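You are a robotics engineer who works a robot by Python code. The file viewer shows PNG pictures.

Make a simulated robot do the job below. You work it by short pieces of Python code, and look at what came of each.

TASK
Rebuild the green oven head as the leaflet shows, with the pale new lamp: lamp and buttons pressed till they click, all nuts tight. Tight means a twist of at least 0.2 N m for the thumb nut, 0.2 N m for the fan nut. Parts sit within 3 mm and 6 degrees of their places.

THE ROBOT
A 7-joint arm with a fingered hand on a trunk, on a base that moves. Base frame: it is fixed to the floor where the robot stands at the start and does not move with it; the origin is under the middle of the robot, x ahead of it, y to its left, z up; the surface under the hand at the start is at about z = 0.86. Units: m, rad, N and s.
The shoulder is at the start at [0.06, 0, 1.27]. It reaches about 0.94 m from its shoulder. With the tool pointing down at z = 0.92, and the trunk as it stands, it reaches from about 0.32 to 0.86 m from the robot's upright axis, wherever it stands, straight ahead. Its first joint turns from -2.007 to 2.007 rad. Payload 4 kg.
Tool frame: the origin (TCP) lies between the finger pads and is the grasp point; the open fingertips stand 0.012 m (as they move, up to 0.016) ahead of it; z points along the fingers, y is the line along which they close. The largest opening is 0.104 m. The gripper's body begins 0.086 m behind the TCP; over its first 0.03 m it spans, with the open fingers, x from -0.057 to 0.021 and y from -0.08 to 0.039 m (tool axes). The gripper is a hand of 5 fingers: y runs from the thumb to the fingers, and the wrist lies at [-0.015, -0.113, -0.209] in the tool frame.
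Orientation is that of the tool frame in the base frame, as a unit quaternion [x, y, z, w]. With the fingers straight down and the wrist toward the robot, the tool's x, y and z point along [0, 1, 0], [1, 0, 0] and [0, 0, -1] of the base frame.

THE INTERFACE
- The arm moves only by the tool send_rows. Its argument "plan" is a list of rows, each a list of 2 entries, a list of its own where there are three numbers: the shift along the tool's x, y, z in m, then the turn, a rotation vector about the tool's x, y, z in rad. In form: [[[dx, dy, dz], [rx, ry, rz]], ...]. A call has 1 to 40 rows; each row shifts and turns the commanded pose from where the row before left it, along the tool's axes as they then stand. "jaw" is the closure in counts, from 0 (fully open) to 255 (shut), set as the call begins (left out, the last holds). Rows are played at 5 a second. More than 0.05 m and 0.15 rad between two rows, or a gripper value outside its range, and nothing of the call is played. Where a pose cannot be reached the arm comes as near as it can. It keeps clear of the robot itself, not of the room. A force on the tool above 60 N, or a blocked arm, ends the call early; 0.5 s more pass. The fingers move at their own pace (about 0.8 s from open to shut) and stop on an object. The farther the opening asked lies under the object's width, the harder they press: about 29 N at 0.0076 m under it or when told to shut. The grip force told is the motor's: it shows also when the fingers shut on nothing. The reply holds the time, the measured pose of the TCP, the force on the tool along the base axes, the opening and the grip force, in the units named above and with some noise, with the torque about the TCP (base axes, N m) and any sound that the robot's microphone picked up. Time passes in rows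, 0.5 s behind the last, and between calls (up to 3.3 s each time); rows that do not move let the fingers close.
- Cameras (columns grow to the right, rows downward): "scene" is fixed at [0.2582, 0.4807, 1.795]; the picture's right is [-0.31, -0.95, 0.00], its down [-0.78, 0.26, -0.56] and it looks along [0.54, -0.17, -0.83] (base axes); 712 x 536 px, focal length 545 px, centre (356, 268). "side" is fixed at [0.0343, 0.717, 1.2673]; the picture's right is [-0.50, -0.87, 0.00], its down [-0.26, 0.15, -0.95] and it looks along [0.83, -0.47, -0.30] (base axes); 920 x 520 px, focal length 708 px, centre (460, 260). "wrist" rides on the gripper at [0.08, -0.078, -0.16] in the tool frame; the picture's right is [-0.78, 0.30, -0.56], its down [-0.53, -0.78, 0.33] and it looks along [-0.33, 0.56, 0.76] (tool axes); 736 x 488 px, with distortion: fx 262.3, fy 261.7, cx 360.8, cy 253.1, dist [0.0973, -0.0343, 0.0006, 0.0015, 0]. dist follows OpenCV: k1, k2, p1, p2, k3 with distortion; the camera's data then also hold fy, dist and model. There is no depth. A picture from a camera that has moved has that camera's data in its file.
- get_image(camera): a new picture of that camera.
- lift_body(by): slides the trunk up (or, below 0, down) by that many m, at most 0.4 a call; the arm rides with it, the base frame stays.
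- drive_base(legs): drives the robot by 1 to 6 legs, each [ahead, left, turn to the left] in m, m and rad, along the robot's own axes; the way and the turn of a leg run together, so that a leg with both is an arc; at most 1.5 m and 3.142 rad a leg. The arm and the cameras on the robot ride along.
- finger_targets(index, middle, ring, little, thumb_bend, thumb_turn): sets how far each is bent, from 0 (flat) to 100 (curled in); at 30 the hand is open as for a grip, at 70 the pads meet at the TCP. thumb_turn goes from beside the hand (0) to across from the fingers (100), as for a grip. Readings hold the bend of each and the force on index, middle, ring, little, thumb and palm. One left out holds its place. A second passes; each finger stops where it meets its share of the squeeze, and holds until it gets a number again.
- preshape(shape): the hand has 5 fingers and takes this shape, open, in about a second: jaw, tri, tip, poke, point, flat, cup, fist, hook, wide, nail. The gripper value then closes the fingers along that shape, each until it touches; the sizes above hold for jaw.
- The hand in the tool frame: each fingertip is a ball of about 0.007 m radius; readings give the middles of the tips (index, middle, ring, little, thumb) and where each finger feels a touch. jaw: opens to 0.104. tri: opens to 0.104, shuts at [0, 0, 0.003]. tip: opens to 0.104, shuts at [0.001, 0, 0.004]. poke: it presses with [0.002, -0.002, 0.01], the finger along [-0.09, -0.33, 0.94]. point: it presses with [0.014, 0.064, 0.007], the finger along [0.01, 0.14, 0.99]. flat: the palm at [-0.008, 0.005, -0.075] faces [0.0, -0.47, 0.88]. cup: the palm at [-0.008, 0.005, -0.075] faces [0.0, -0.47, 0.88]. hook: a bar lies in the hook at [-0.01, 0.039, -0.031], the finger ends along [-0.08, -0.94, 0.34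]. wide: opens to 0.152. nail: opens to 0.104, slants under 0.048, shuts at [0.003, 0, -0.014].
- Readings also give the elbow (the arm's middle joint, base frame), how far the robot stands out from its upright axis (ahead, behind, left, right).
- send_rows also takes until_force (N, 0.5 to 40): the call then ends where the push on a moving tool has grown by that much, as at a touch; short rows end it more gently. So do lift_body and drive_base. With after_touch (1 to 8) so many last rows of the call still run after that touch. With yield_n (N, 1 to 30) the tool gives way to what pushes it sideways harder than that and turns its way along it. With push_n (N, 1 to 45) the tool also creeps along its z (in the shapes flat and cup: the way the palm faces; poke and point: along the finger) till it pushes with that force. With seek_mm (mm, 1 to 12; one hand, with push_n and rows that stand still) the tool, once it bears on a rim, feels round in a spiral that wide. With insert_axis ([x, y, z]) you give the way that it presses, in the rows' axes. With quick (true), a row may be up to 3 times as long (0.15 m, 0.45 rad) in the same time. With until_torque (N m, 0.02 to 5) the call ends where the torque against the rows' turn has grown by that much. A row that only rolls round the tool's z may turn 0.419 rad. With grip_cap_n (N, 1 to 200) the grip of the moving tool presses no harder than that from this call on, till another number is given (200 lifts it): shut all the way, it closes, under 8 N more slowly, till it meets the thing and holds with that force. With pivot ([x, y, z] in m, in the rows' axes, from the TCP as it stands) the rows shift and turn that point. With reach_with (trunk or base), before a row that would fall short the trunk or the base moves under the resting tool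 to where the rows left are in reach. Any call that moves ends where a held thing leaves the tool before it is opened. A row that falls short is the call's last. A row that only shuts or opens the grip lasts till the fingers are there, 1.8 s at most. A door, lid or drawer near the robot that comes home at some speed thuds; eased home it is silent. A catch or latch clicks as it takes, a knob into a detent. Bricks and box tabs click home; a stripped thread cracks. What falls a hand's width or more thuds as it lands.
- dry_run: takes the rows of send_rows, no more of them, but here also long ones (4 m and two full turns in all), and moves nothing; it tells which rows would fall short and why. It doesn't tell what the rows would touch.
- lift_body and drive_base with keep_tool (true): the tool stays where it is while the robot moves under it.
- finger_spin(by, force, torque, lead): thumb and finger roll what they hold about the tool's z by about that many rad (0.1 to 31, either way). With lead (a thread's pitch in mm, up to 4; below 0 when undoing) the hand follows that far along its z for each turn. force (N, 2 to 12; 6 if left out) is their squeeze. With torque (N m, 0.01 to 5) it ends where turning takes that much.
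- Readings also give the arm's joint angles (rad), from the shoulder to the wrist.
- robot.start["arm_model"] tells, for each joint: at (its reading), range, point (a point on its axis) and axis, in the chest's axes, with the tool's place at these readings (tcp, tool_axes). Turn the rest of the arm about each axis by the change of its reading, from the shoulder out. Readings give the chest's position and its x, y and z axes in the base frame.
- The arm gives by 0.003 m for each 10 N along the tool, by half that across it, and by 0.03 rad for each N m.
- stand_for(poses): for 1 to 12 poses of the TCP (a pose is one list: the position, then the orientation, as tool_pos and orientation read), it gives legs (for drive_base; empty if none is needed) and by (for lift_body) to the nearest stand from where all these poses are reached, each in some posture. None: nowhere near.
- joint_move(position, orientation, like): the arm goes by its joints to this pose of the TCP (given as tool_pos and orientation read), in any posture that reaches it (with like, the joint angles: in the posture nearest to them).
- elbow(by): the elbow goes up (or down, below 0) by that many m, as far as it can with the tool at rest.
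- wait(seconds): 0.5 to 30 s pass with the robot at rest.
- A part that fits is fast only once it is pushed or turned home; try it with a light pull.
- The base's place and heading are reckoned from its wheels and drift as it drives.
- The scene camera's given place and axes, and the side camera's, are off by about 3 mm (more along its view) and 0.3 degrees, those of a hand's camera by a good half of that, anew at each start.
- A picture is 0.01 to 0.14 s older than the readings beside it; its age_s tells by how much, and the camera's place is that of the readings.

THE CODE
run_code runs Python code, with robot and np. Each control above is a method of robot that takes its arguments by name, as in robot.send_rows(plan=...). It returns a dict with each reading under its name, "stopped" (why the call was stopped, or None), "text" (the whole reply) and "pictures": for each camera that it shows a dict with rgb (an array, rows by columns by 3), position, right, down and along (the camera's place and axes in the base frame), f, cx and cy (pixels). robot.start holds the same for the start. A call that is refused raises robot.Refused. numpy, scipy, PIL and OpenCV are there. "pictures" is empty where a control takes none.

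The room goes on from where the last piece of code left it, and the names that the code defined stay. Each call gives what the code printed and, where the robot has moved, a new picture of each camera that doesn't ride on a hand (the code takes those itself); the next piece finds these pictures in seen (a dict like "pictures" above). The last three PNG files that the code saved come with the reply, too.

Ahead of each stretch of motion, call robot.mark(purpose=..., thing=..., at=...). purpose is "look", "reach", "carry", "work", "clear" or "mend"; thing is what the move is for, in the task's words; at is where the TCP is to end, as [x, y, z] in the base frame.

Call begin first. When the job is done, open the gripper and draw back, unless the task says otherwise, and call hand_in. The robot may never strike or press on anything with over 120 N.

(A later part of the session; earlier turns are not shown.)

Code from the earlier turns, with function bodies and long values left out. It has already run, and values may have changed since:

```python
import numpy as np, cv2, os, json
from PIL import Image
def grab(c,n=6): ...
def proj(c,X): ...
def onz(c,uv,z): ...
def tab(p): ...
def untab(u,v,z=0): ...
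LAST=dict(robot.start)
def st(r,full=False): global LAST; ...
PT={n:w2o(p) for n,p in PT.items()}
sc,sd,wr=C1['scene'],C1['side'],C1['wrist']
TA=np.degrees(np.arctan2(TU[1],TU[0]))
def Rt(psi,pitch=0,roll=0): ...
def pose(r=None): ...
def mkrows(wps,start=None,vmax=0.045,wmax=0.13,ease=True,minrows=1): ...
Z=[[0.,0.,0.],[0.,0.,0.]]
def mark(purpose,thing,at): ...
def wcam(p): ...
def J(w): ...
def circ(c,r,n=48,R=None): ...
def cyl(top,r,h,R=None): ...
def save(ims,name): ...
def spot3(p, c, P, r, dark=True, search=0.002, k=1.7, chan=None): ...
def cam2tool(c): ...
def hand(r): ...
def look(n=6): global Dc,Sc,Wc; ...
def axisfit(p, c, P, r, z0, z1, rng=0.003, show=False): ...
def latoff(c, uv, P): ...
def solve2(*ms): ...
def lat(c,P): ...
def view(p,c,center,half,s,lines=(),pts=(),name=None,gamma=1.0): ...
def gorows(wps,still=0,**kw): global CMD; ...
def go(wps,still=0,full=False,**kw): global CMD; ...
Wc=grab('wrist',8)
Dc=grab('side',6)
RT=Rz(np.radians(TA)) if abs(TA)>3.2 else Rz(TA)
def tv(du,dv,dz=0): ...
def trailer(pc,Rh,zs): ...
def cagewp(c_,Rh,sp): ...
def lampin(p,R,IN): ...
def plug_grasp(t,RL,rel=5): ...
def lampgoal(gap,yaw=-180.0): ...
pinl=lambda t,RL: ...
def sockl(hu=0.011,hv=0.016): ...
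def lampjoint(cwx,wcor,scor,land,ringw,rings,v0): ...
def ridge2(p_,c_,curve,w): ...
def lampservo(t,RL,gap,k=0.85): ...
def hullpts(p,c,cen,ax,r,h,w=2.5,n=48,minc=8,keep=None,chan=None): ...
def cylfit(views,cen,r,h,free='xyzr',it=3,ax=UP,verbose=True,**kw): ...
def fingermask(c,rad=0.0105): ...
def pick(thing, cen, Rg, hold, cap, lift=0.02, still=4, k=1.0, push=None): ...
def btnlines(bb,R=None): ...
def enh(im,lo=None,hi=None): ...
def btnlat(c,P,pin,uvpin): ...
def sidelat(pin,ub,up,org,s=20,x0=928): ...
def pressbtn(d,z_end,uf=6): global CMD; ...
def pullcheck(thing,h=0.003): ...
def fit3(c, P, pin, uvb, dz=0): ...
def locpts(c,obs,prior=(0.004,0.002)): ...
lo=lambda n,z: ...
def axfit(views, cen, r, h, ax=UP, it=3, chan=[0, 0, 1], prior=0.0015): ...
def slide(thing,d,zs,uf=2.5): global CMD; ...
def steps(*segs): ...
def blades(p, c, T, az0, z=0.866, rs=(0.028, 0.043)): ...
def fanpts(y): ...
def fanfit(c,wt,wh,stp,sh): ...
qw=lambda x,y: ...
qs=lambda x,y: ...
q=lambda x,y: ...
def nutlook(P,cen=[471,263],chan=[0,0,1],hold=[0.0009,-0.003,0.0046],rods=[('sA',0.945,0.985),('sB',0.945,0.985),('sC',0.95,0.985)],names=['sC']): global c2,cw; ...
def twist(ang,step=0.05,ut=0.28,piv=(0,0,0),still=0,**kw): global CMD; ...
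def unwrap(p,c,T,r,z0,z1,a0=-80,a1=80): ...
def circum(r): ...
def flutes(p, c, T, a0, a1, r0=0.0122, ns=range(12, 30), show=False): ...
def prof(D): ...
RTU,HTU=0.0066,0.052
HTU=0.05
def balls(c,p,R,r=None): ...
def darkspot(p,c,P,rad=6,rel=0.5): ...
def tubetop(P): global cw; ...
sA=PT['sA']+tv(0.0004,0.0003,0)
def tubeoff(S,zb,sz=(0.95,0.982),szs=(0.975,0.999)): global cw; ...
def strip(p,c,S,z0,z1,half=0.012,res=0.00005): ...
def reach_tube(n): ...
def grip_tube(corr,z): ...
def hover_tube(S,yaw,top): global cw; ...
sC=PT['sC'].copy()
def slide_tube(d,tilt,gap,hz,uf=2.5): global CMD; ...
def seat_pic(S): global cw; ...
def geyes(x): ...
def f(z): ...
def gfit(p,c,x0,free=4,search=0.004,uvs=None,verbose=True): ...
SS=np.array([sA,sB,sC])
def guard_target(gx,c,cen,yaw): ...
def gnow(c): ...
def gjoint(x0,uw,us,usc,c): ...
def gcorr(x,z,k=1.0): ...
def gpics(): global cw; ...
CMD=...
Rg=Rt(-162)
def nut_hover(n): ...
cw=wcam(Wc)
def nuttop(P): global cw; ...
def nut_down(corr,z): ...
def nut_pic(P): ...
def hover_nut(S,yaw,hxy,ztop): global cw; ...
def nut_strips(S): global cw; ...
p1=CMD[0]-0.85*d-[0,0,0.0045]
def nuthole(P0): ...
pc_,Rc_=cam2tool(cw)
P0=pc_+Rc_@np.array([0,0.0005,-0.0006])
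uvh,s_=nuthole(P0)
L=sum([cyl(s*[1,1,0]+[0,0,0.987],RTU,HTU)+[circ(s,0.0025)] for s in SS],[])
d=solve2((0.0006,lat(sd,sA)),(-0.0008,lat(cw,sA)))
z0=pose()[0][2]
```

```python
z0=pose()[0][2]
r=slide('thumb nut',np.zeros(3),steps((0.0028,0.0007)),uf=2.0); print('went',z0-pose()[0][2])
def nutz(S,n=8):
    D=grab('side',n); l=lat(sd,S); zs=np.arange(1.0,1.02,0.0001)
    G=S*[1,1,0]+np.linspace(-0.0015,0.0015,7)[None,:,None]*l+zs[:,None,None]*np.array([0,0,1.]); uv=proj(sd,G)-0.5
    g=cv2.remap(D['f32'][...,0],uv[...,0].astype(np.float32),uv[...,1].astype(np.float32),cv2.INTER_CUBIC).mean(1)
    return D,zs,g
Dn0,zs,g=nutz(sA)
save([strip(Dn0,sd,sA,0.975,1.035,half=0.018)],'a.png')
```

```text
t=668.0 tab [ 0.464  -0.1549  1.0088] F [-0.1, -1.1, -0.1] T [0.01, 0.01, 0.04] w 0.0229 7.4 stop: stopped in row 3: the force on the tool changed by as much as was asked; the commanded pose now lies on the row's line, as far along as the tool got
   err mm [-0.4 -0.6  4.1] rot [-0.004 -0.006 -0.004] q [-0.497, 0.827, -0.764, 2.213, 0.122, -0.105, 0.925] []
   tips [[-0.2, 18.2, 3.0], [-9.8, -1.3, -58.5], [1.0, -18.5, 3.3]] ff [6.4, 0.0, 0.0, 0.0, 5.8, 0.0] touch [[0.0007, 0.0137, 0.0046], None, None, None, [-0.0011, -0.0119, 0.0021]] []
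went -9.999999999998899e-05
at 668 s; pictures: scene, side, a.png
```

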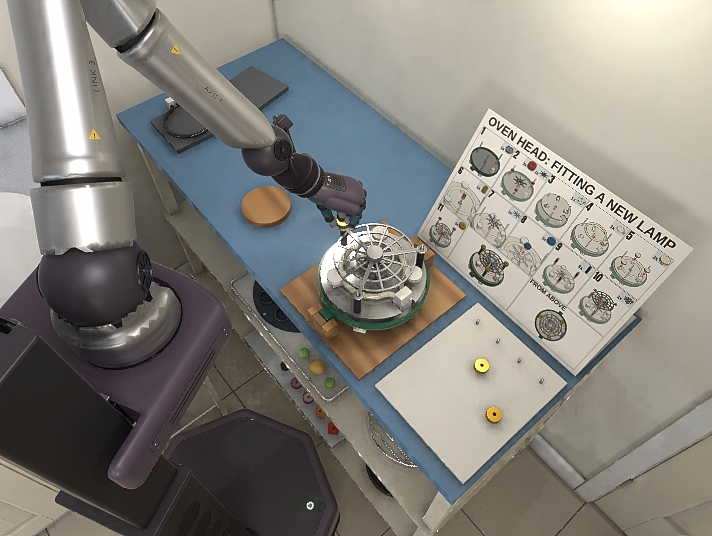

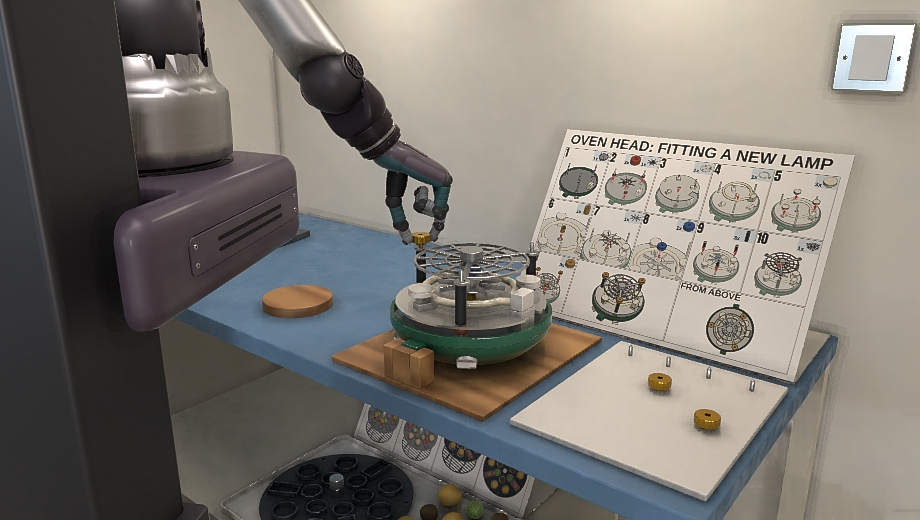

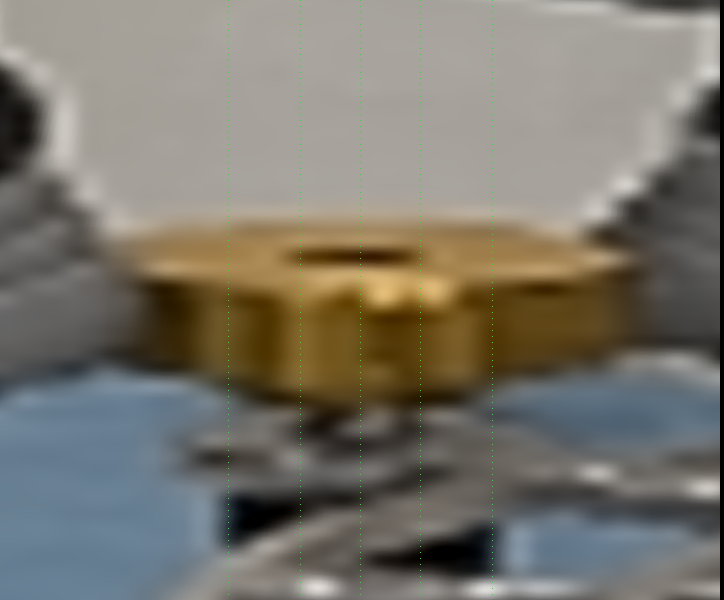

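```python
mark('work','thumb nut',sA*[1,1,0]+[0,0,1.005])
r=st(robot.finger_spin(by=20,force=6,lead=1.0)); hand(r); print(r['text'][-500:])
nut_strips(sA)
```

```text
t=721.5 tab [ 0.4637 -0.1538  1.0047] F [-0.1, -0.7, 0.6] T [-0.02, 0.03, 0.0] w 0.0295 0.1 stop: None
   tips [[7.0, 20.9, 4.2], [-9.6, -3.0, -50.5], [-6.7, -19.8, 2.8]] ff [0.1, 0.1, 0.1, 0.0, 0.1, 0.0] touch None [('fingers rolled', 20.019), ('strokes', 27)]
003, -0.0505], [-0.0248, -0.0061, -0.0592], [-0.0371, -0.0076, -0.0658], [-0.0067, -0.0198, 0.0028]]
joint angles: [-0.492, 0.838, -0.756, 2.211, 0.126, -0.115, 0.929]
elbow: [0.9358, 0.6007, 1.5029]
trunk travel left (down, up): [-0.852, 0.138]
robot x, y, heading: [0.6341, 0.6925, -0.696]
stands out: [0.479, 0.276, 0.276, 0.276]
chest position: [0.6363, 0.6924, 1.2706]
chest axes: [[0.7706, -0.6374, -0.0014], [0.6374, 0.7706, -0.0008], [0.0016, -0.0002, 1.0]]
fingers rolled: 20.019
strokes: 27
at 722 s; pictures: scene, side, a.png, b.png
```

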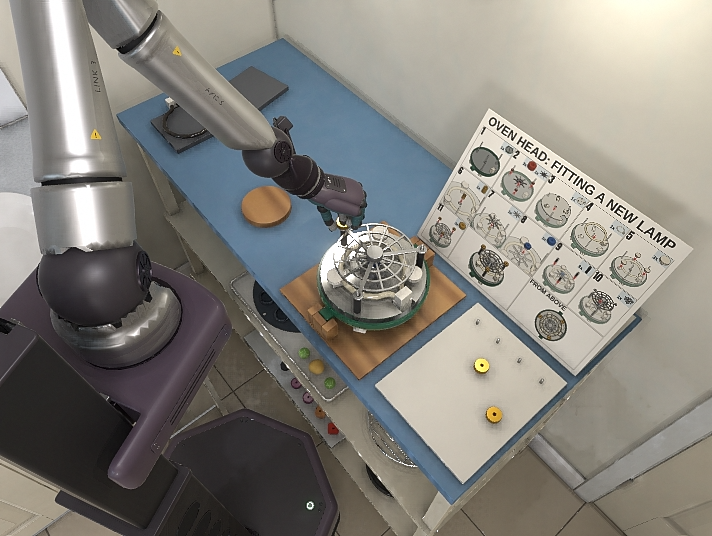

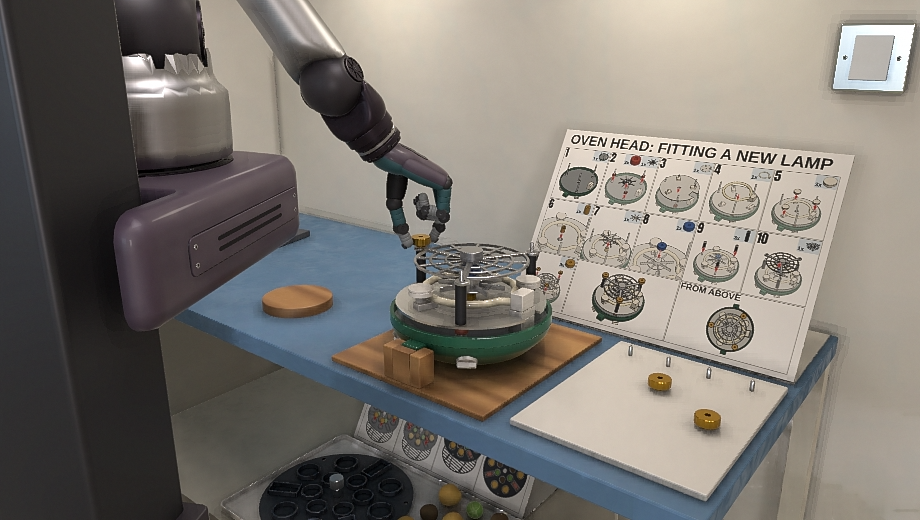

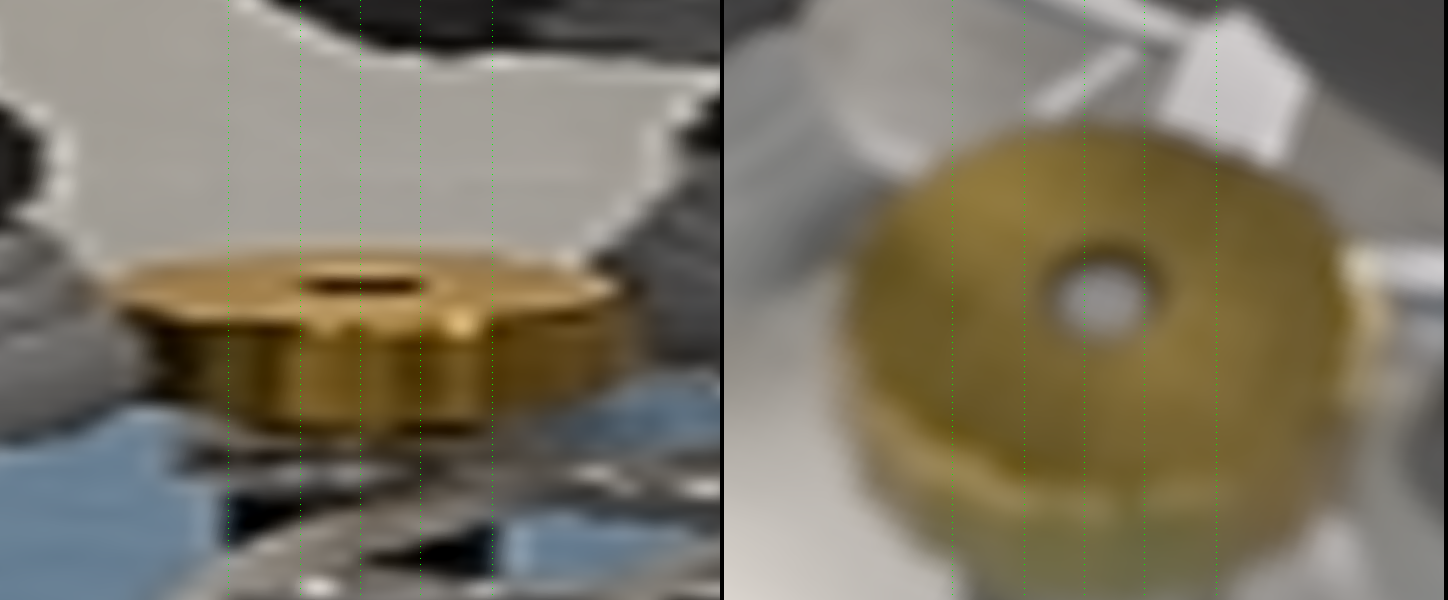

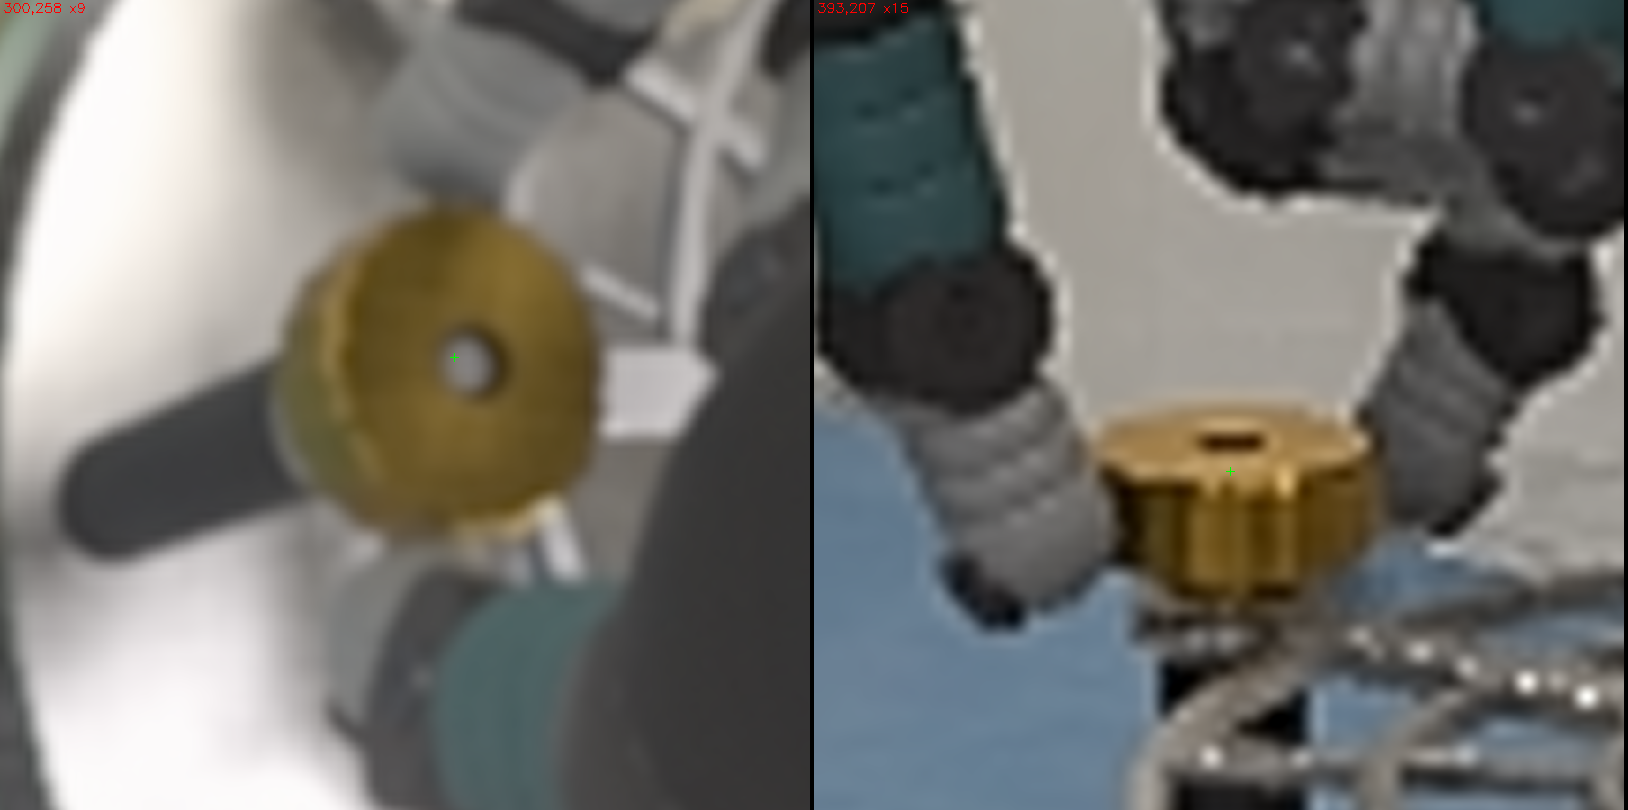

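```python
r=st(robot.finger_spin(by=10,force=8,lead=0.4)); hand(r); print(r['text'][-300:])
nut_strips(sA)
```

```text
t=767.0 tab [ 0.4525 -0.1431  1.0041] F [-3.9, -0.1, 1.0] T [0.0, 0.01, -0.04] w 0.0 19.8 stop: the grip shut on nothing
   tips [[2.1, 2.0, 4.3], [-8.8, -2.4, -56.0], [-6.8, -3.2, 2.5]] ff [0.0, 0.0, 0.0, 0.1, 0.1, 0.1] touch None [('fingers rolled', 8.081), ('strokes', 11)]
 [-0.852, 0.138]
robot x, y, heading: [0.6341, 0.6924, -0.696]
stands out: [0.457, 0.276, 0.276, 0.276]
chest position: [0.6361, 0.6927, 1.2706]
chest axes: [[0.7706, -0.6374, -0.0011], [0.6374, 0.7706, -0.0009], [0.0014, 0.0, 1.0]]
fingers rolled: 8.081
strokes: 11
stopped: the grip shut on nothing
at 779 s; pictures: scene, side, a.png, b.png
```

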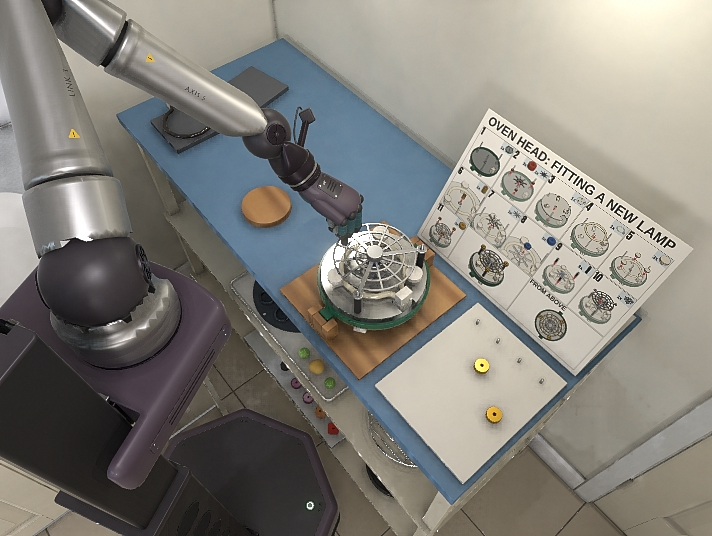

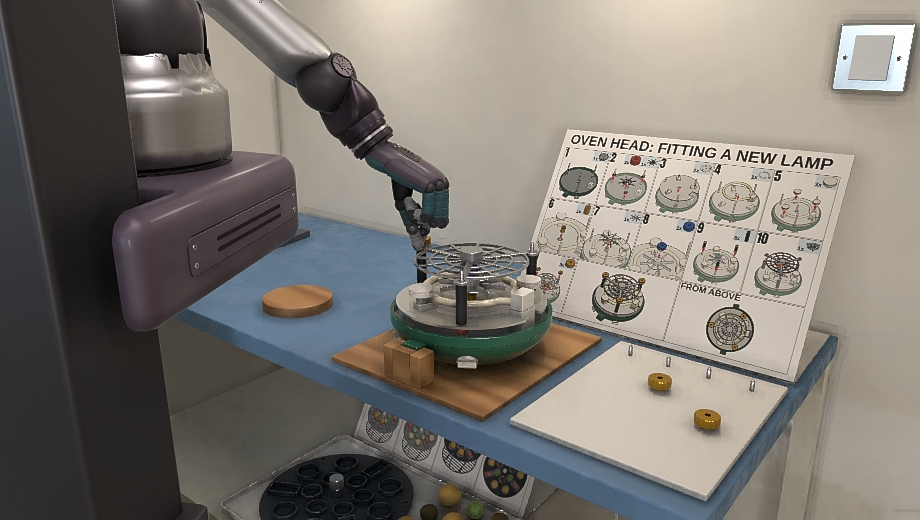

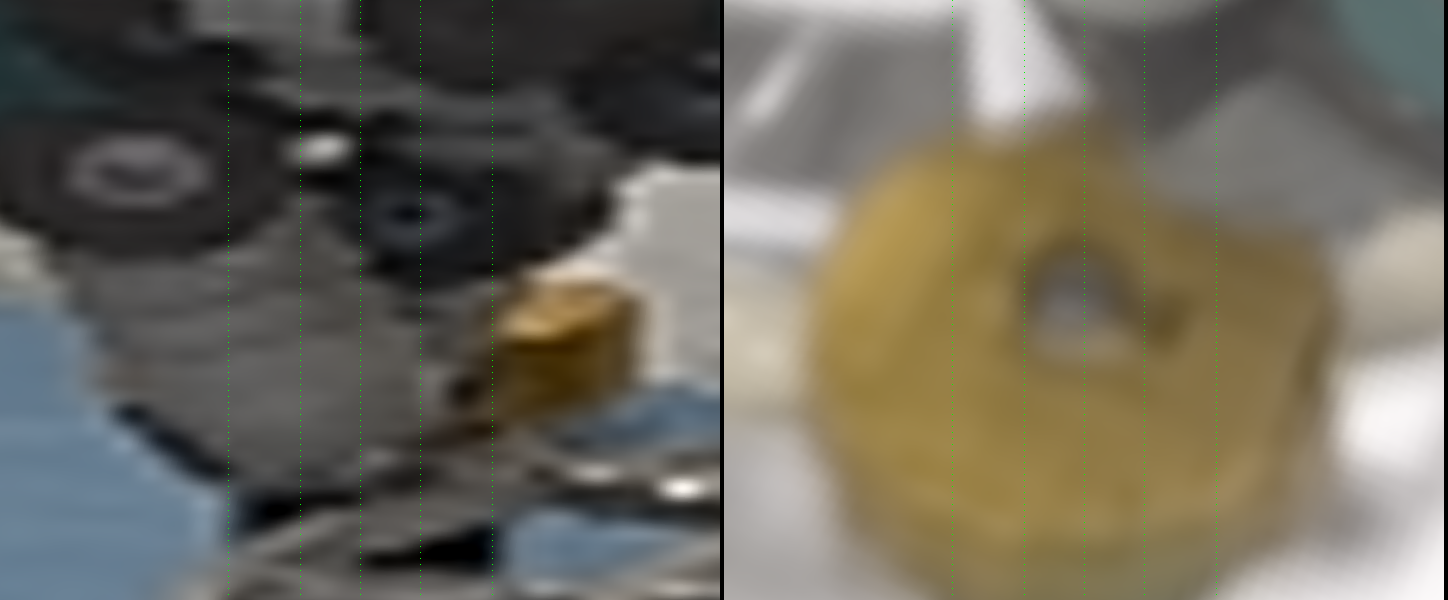

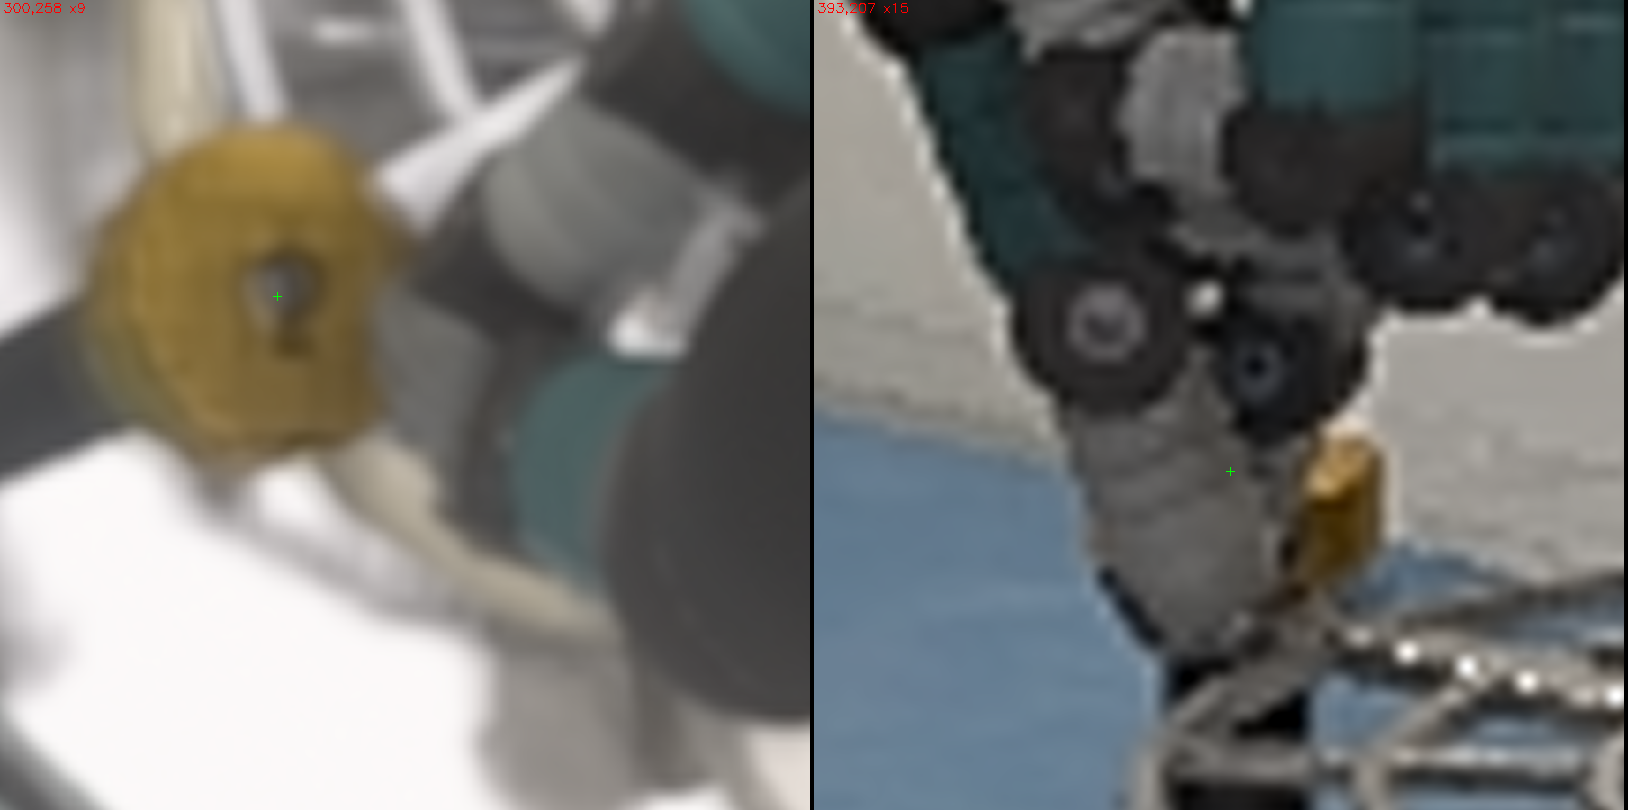

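```python
r=st(robot.get_image(camera='side')) if False else LAST
pk,Rk=pose(); print(tab(pk),np.degrees(np.arctan2(Rk[1,1],Rk[0,1]))-TA,Rk[:,2],LAST['joint angles'])
CMD=[pk,Rk]
top=untab(0.448,-0.140,1.035); mark('mend','thumb nut',top)
yaw_now=np.degrees(np.arctan2(Rk[1,1],Rk[0,1]))-TA
r=go([(pk+tv(-0.002,0.0025,0.003),None,0.004),(top,Rt(yaw_now),0.015)],ease=False); hand(r)
nut_strips(sA)
```

```text
[ 0.4525 -0.1431  1.0041] -146.6345561584689 [-0.0109  0.0055 -0.9999] [-0.703, 1.03, -0.969, 2.107, 0.469, 0.304, 1.093]
t=781.0 tab [ 0.4471 -0.1416  1.0376] F [0.0, 0.0, 0.4] T [0.02, 0.0, 0.02] w 0.0 6.5 stop: None
   rows 3 err mm [-0.3 -1.8  2.6] rot [ 0.001  0.002 -0.   ] q [-0.747, 0.949, -1.051, 2.14, 0.431, 0.344, 1.066] []
   tips [[2.3, 0.5, 3.7], [-9.0, -3.8, -46.4], [-8.2, -2.2, 2.6]] ff [0.1, 0.1, 0.0, 0.0, 0.0, 0.0] touch None []
at 793 s; pictures: scene, side, a.png, b.png
```

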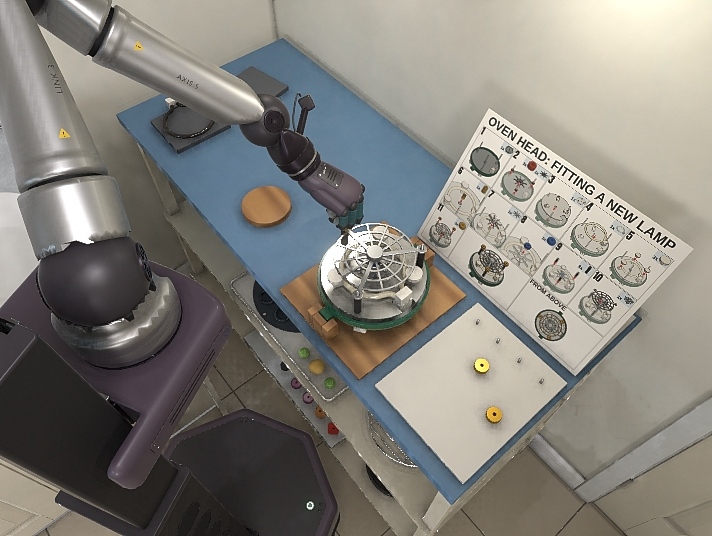

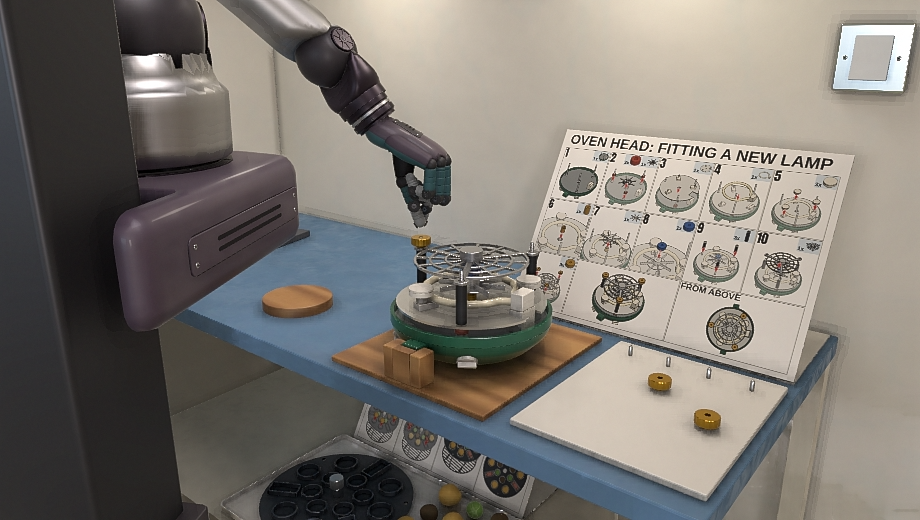

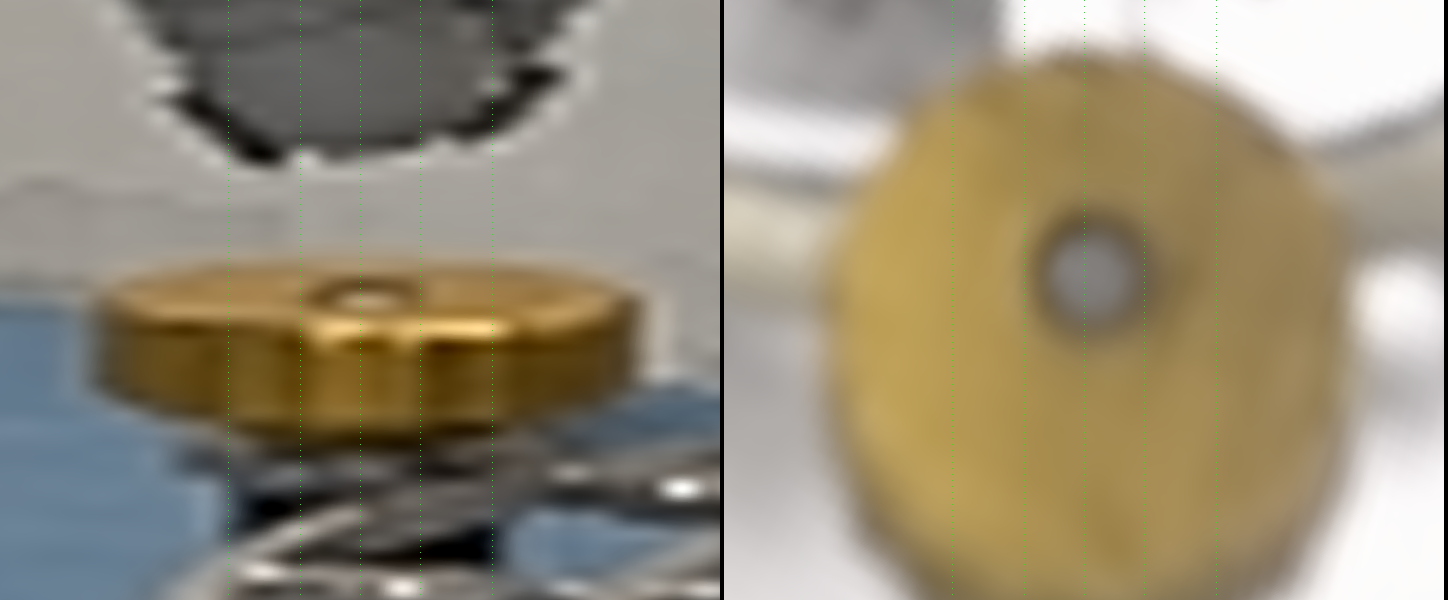

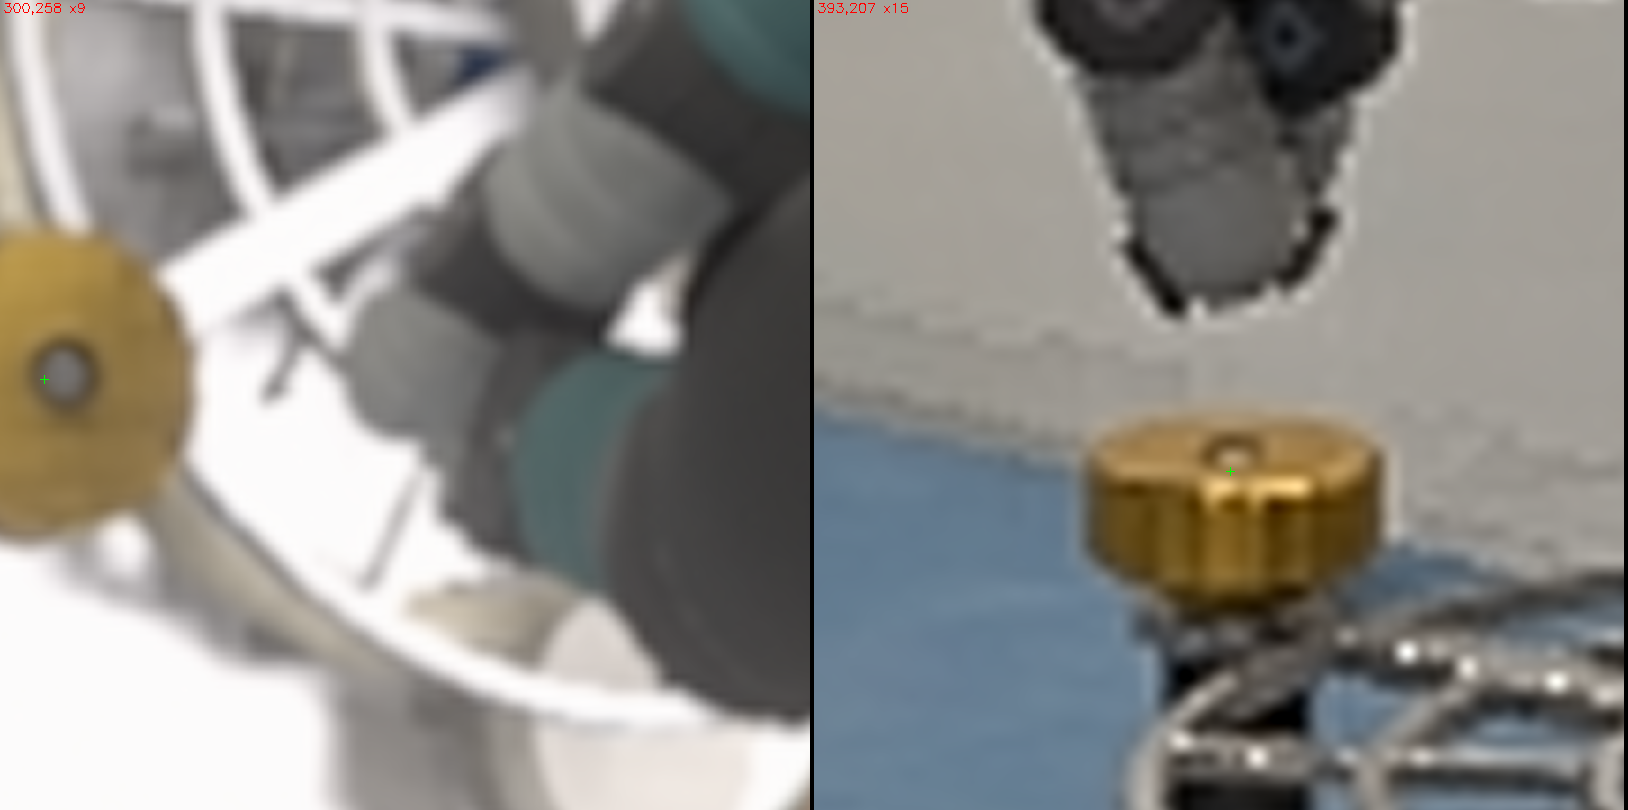

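```python
HNUT=np.array([0.0,-0.0005,0.0])
def reach_nut(n):
    hv=nut_hover(n); p0=CMD[0]
    wp=[((p0*0.38+hv*0.62)*[1,1,0]+[0,0,1.035],Rg),(hv+[0,0,0.04],Rg),(hv+[0,0,0.008],Rg,0.02),(hv,Rg,0.008)]
    t=robot.dry_run(plan=mkrows(wp,vmax=0.04)[0])['text']; assert t.startswith('every row is in reach'),t
    mark('reach','thumb nut',PT[n])
    r=go(wp,vmax=0.04,jaw=J(0.037),still=1); hand(r)
    return nut_pic(PT[n])
Tw=reach_nut('nut2')
```

```text
t=799.4 tab [ 0.124  -0.201   0.9012] F [0.3, 0.2, 0.5] T [0.0, 0.02, 0.01] w 0.0347 0.1 stop: None
   rows 13 err mm [ 0.1 -1.3  1.2] rot [0.001 0.002 0.001] q [0.44, 1.229, -0.63, 1.688, 0.421, 0.009, 0.742] []
   tips [[0.9, 25.2, 4.1], [-9.0, -3.8, -46.4], [0.4, -25.5, 2.8]] ff [0.1, 0.1, 0.0, 0.1, 0.1, 0.1] touch None []
score 27 top by wrist [ 0.1252 -0.2001  0.8825] in tool (cam) mm [ 0.3 -1.8 17.5]  fixed cams in tool (kin) [-1.1 -1.2 18.7]  vs CMD [ 0.  -0.5 17.5]
at 799 s; pictures: scene, side, a.png
```

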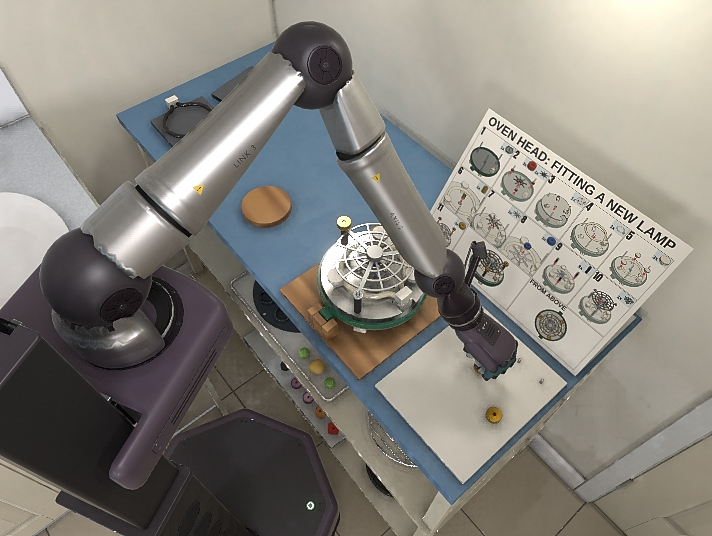

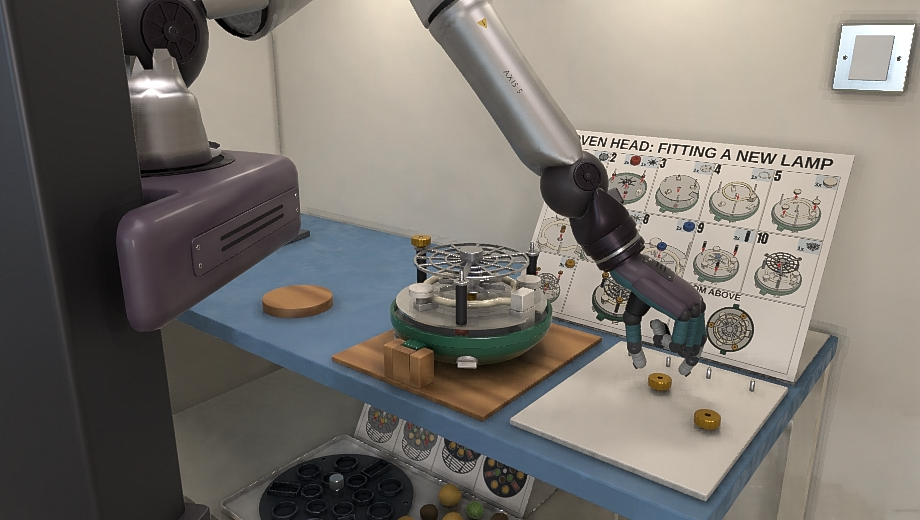

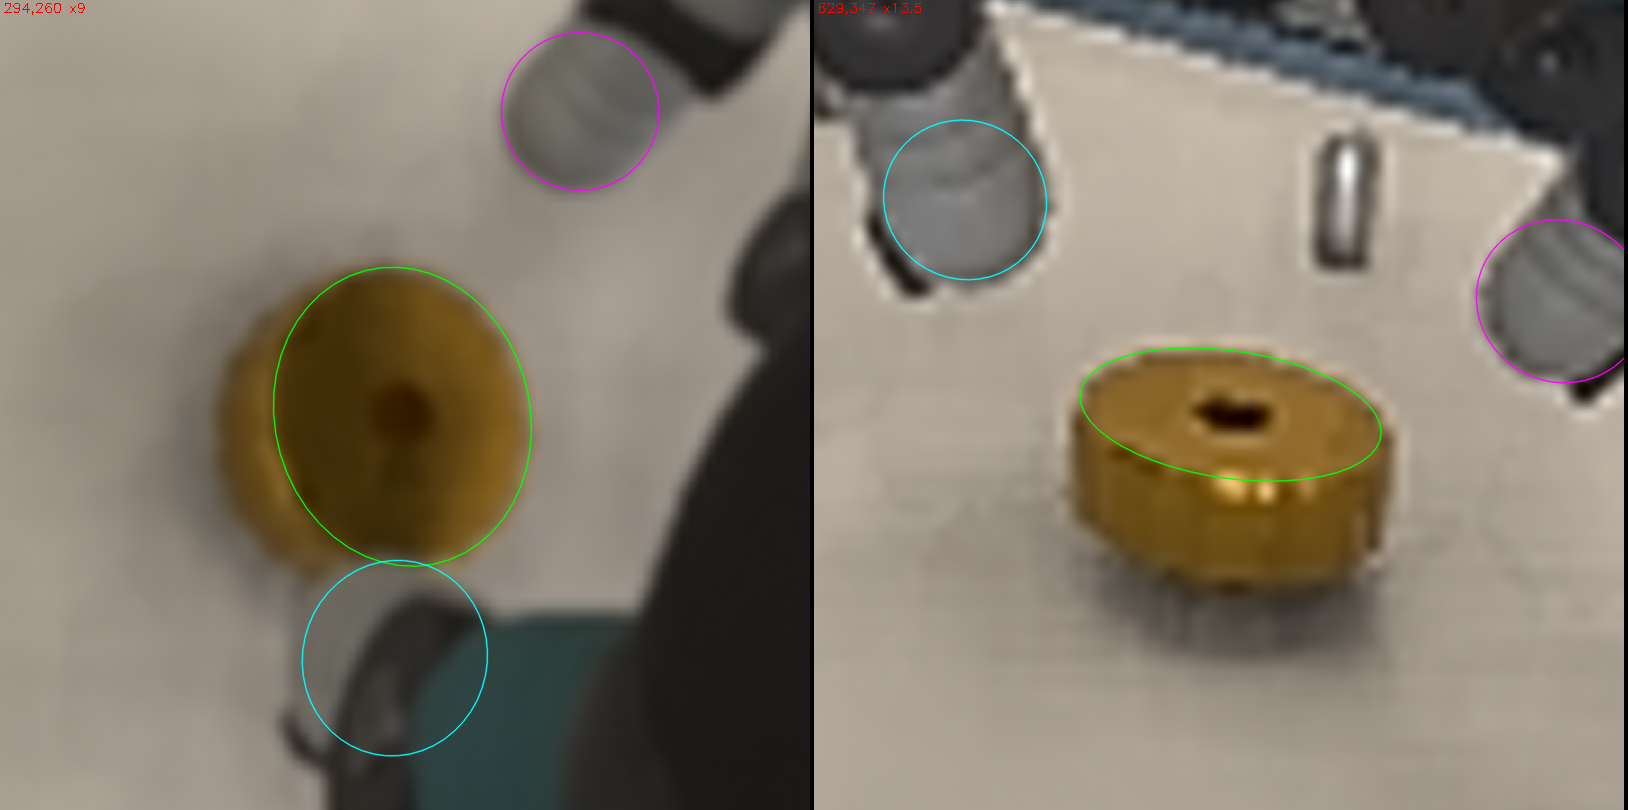

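```python
nut_down((-0.0007,-0.0007),0.8808)
r=st(robot.send_rows(plan=[Z]*4,jaw=255,grip_cap_n=7)); hand(r)
Tw=nut_pic(PT['nut2'])
```

```text
t=800.8 tab [ 0.1249 -0.1989  0.883 ] F [-0.2, -0.5, -0.2] T [-0.01, -0.01, -0.01] w 0.0347 0.1 stop: None
   rows 5 err mm [0.1 0.  2.2] rot [0.001 0.002 0.001] q [0.447, 1.274, -0.616, 1.669, 0.433, -0.016, 0.752] []
t=802.6 tab [ 0.1249 -0.1989  0.8829] F [0.9, 0.5, 0.8] T [0.0, -0.03, 0.01] w 0.02 7.1 stop: None
   tips [[-0.3, 16.5, 4.2], [-8.6, -1.8, -56.1], [-0.2, -19.4, 2.2]] ff [7.0, 0.0, 0.0, 0.1, 7.1, 0.1] touch [[-0.0006, 0.0114, 0.0041], None, None, None, [0.0003, -0.0146, 0.0032]] []
score 13 top by wrist [ 0.1246 -0.198   0.8825] in tool (cam) mm [ 0.2 -0.2  1.9]  fixed cams in tool (kin) [0.7 0.2 0.4]  vs CMD [ 0.7  0.2 -1.7]
at 803 s; pictures: scene, side, a.png
```

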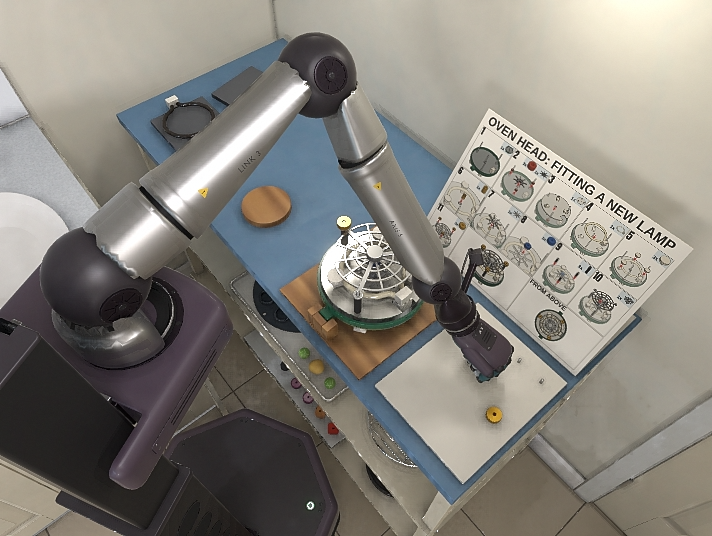

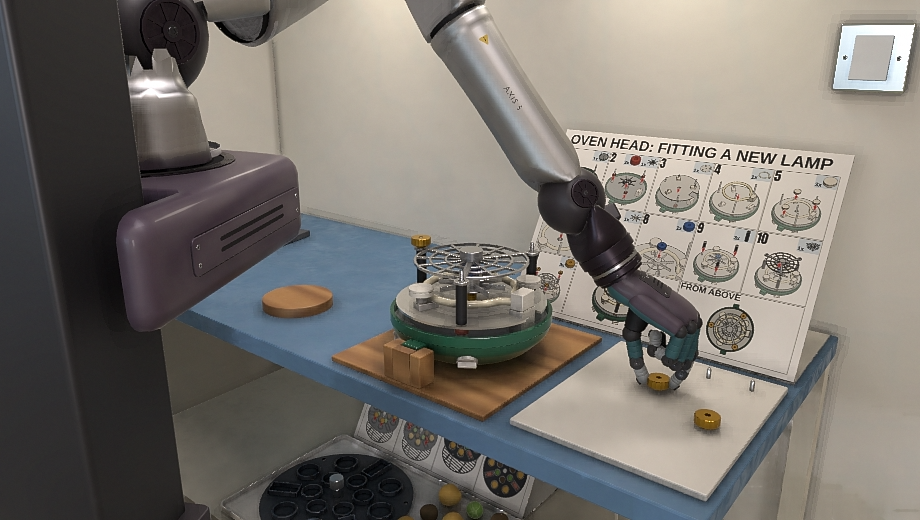

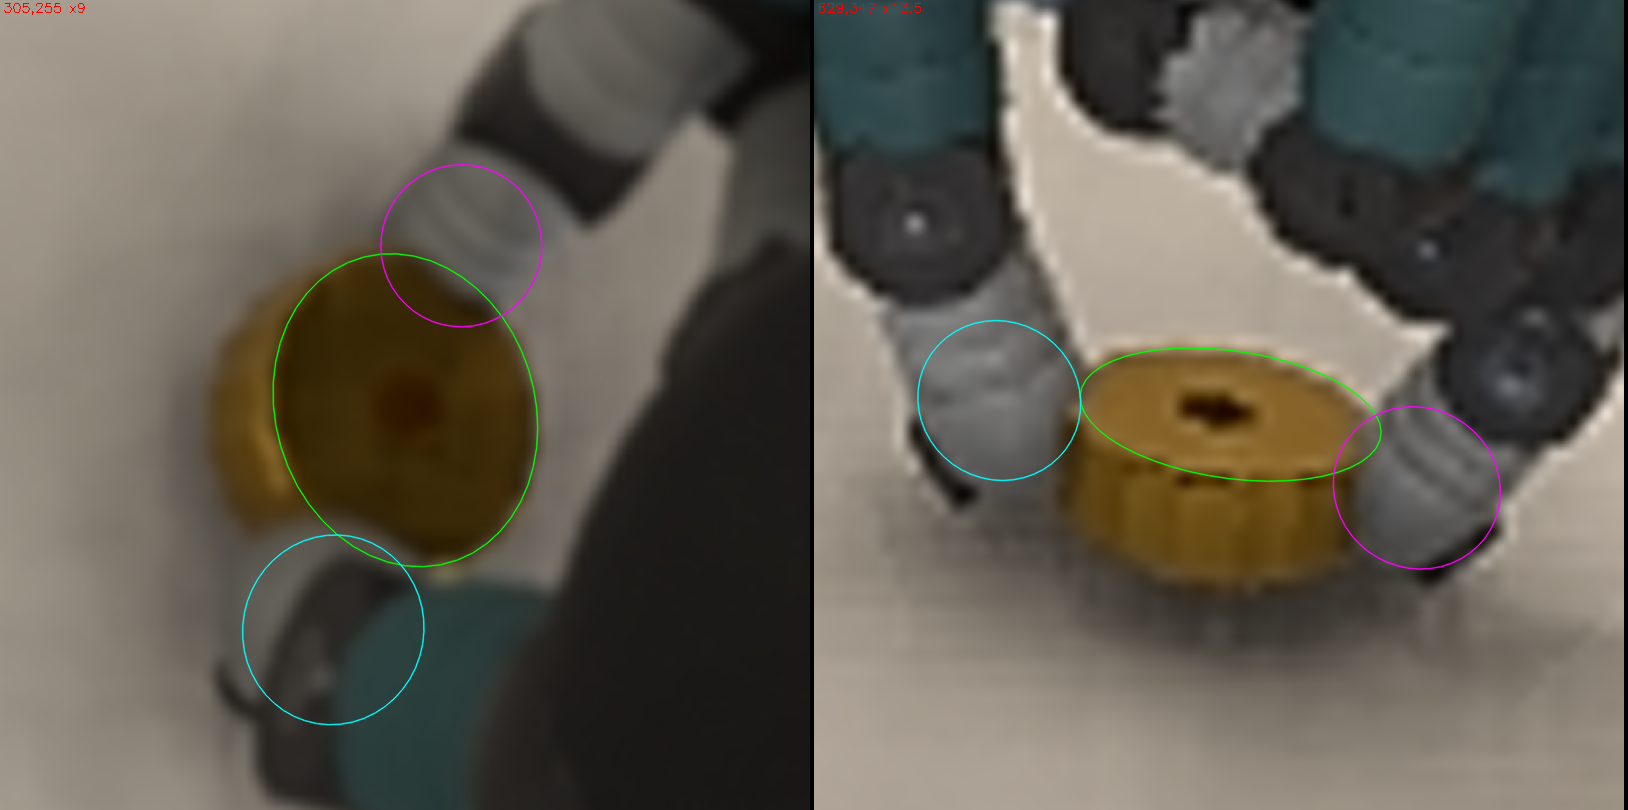

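```python
hover_nut(sC,-125,(0,-0.001),-0.0018)
def nutlat(S):
    pc_,Rc_=cam2tool(cw); P0=pc_+Rc_@np.array([0.0003,0,0.0]); uvh,s_=nuthole(P0)
    print('wrist: hole lateral, z',np.round(latoff(cw,uvh,S),5),'score',round(s_),'tube',[round(axisfit(Wc,cw,S,RTU,a,b,0.003)[0]*1e3,2) for a,b in [(0.945,0.96),(0.96,0.975)]])
    us,s2=spot3(Dc,sd,onz(cw,uvh,pose()[0][2]),0.0028,search=0.004,chan=[1,0.5,0]); print('side: hole lateral, z',np.round(latoff(sd,us,S),5),round(s2))
nutlat(sC)
```

```text
t=806.8 tab [ 0.3305 -0.0798  1.0263] F [0.8, -0.4, -0.2] T [-0.03, -0.01, -0.02] w 0.0195 7.0 stop: None
   rows 19 err mm [-0.1  0.3  2.5] rot [-0.001  0.006 -0.005] q [0.194, 0.541, -0.436, 2.477, 0.339, -0.403, 0.248] []
   tips [[-0.3, 16.5, 4.2], [-7.9, -2.8, -59.1], [-0.2, -19.4, 2.2]] ff [7.0, 0.0, 0.0, 0.0, 7.0, 0.1] touch [[-0.0001, 0.0115, 0.0049], None, None, None, [0.0001, -0.0145, 0.0027]] []
wrist: hole lateral, z [-0.0009  1.0218] score 31 tube [np.float64(-1.0), np.float64(-0.9)]
side: hole lateral, z [-0.0012  1.0258] 87
at 807 s; pictures: scene, side, a.png, b.png
```

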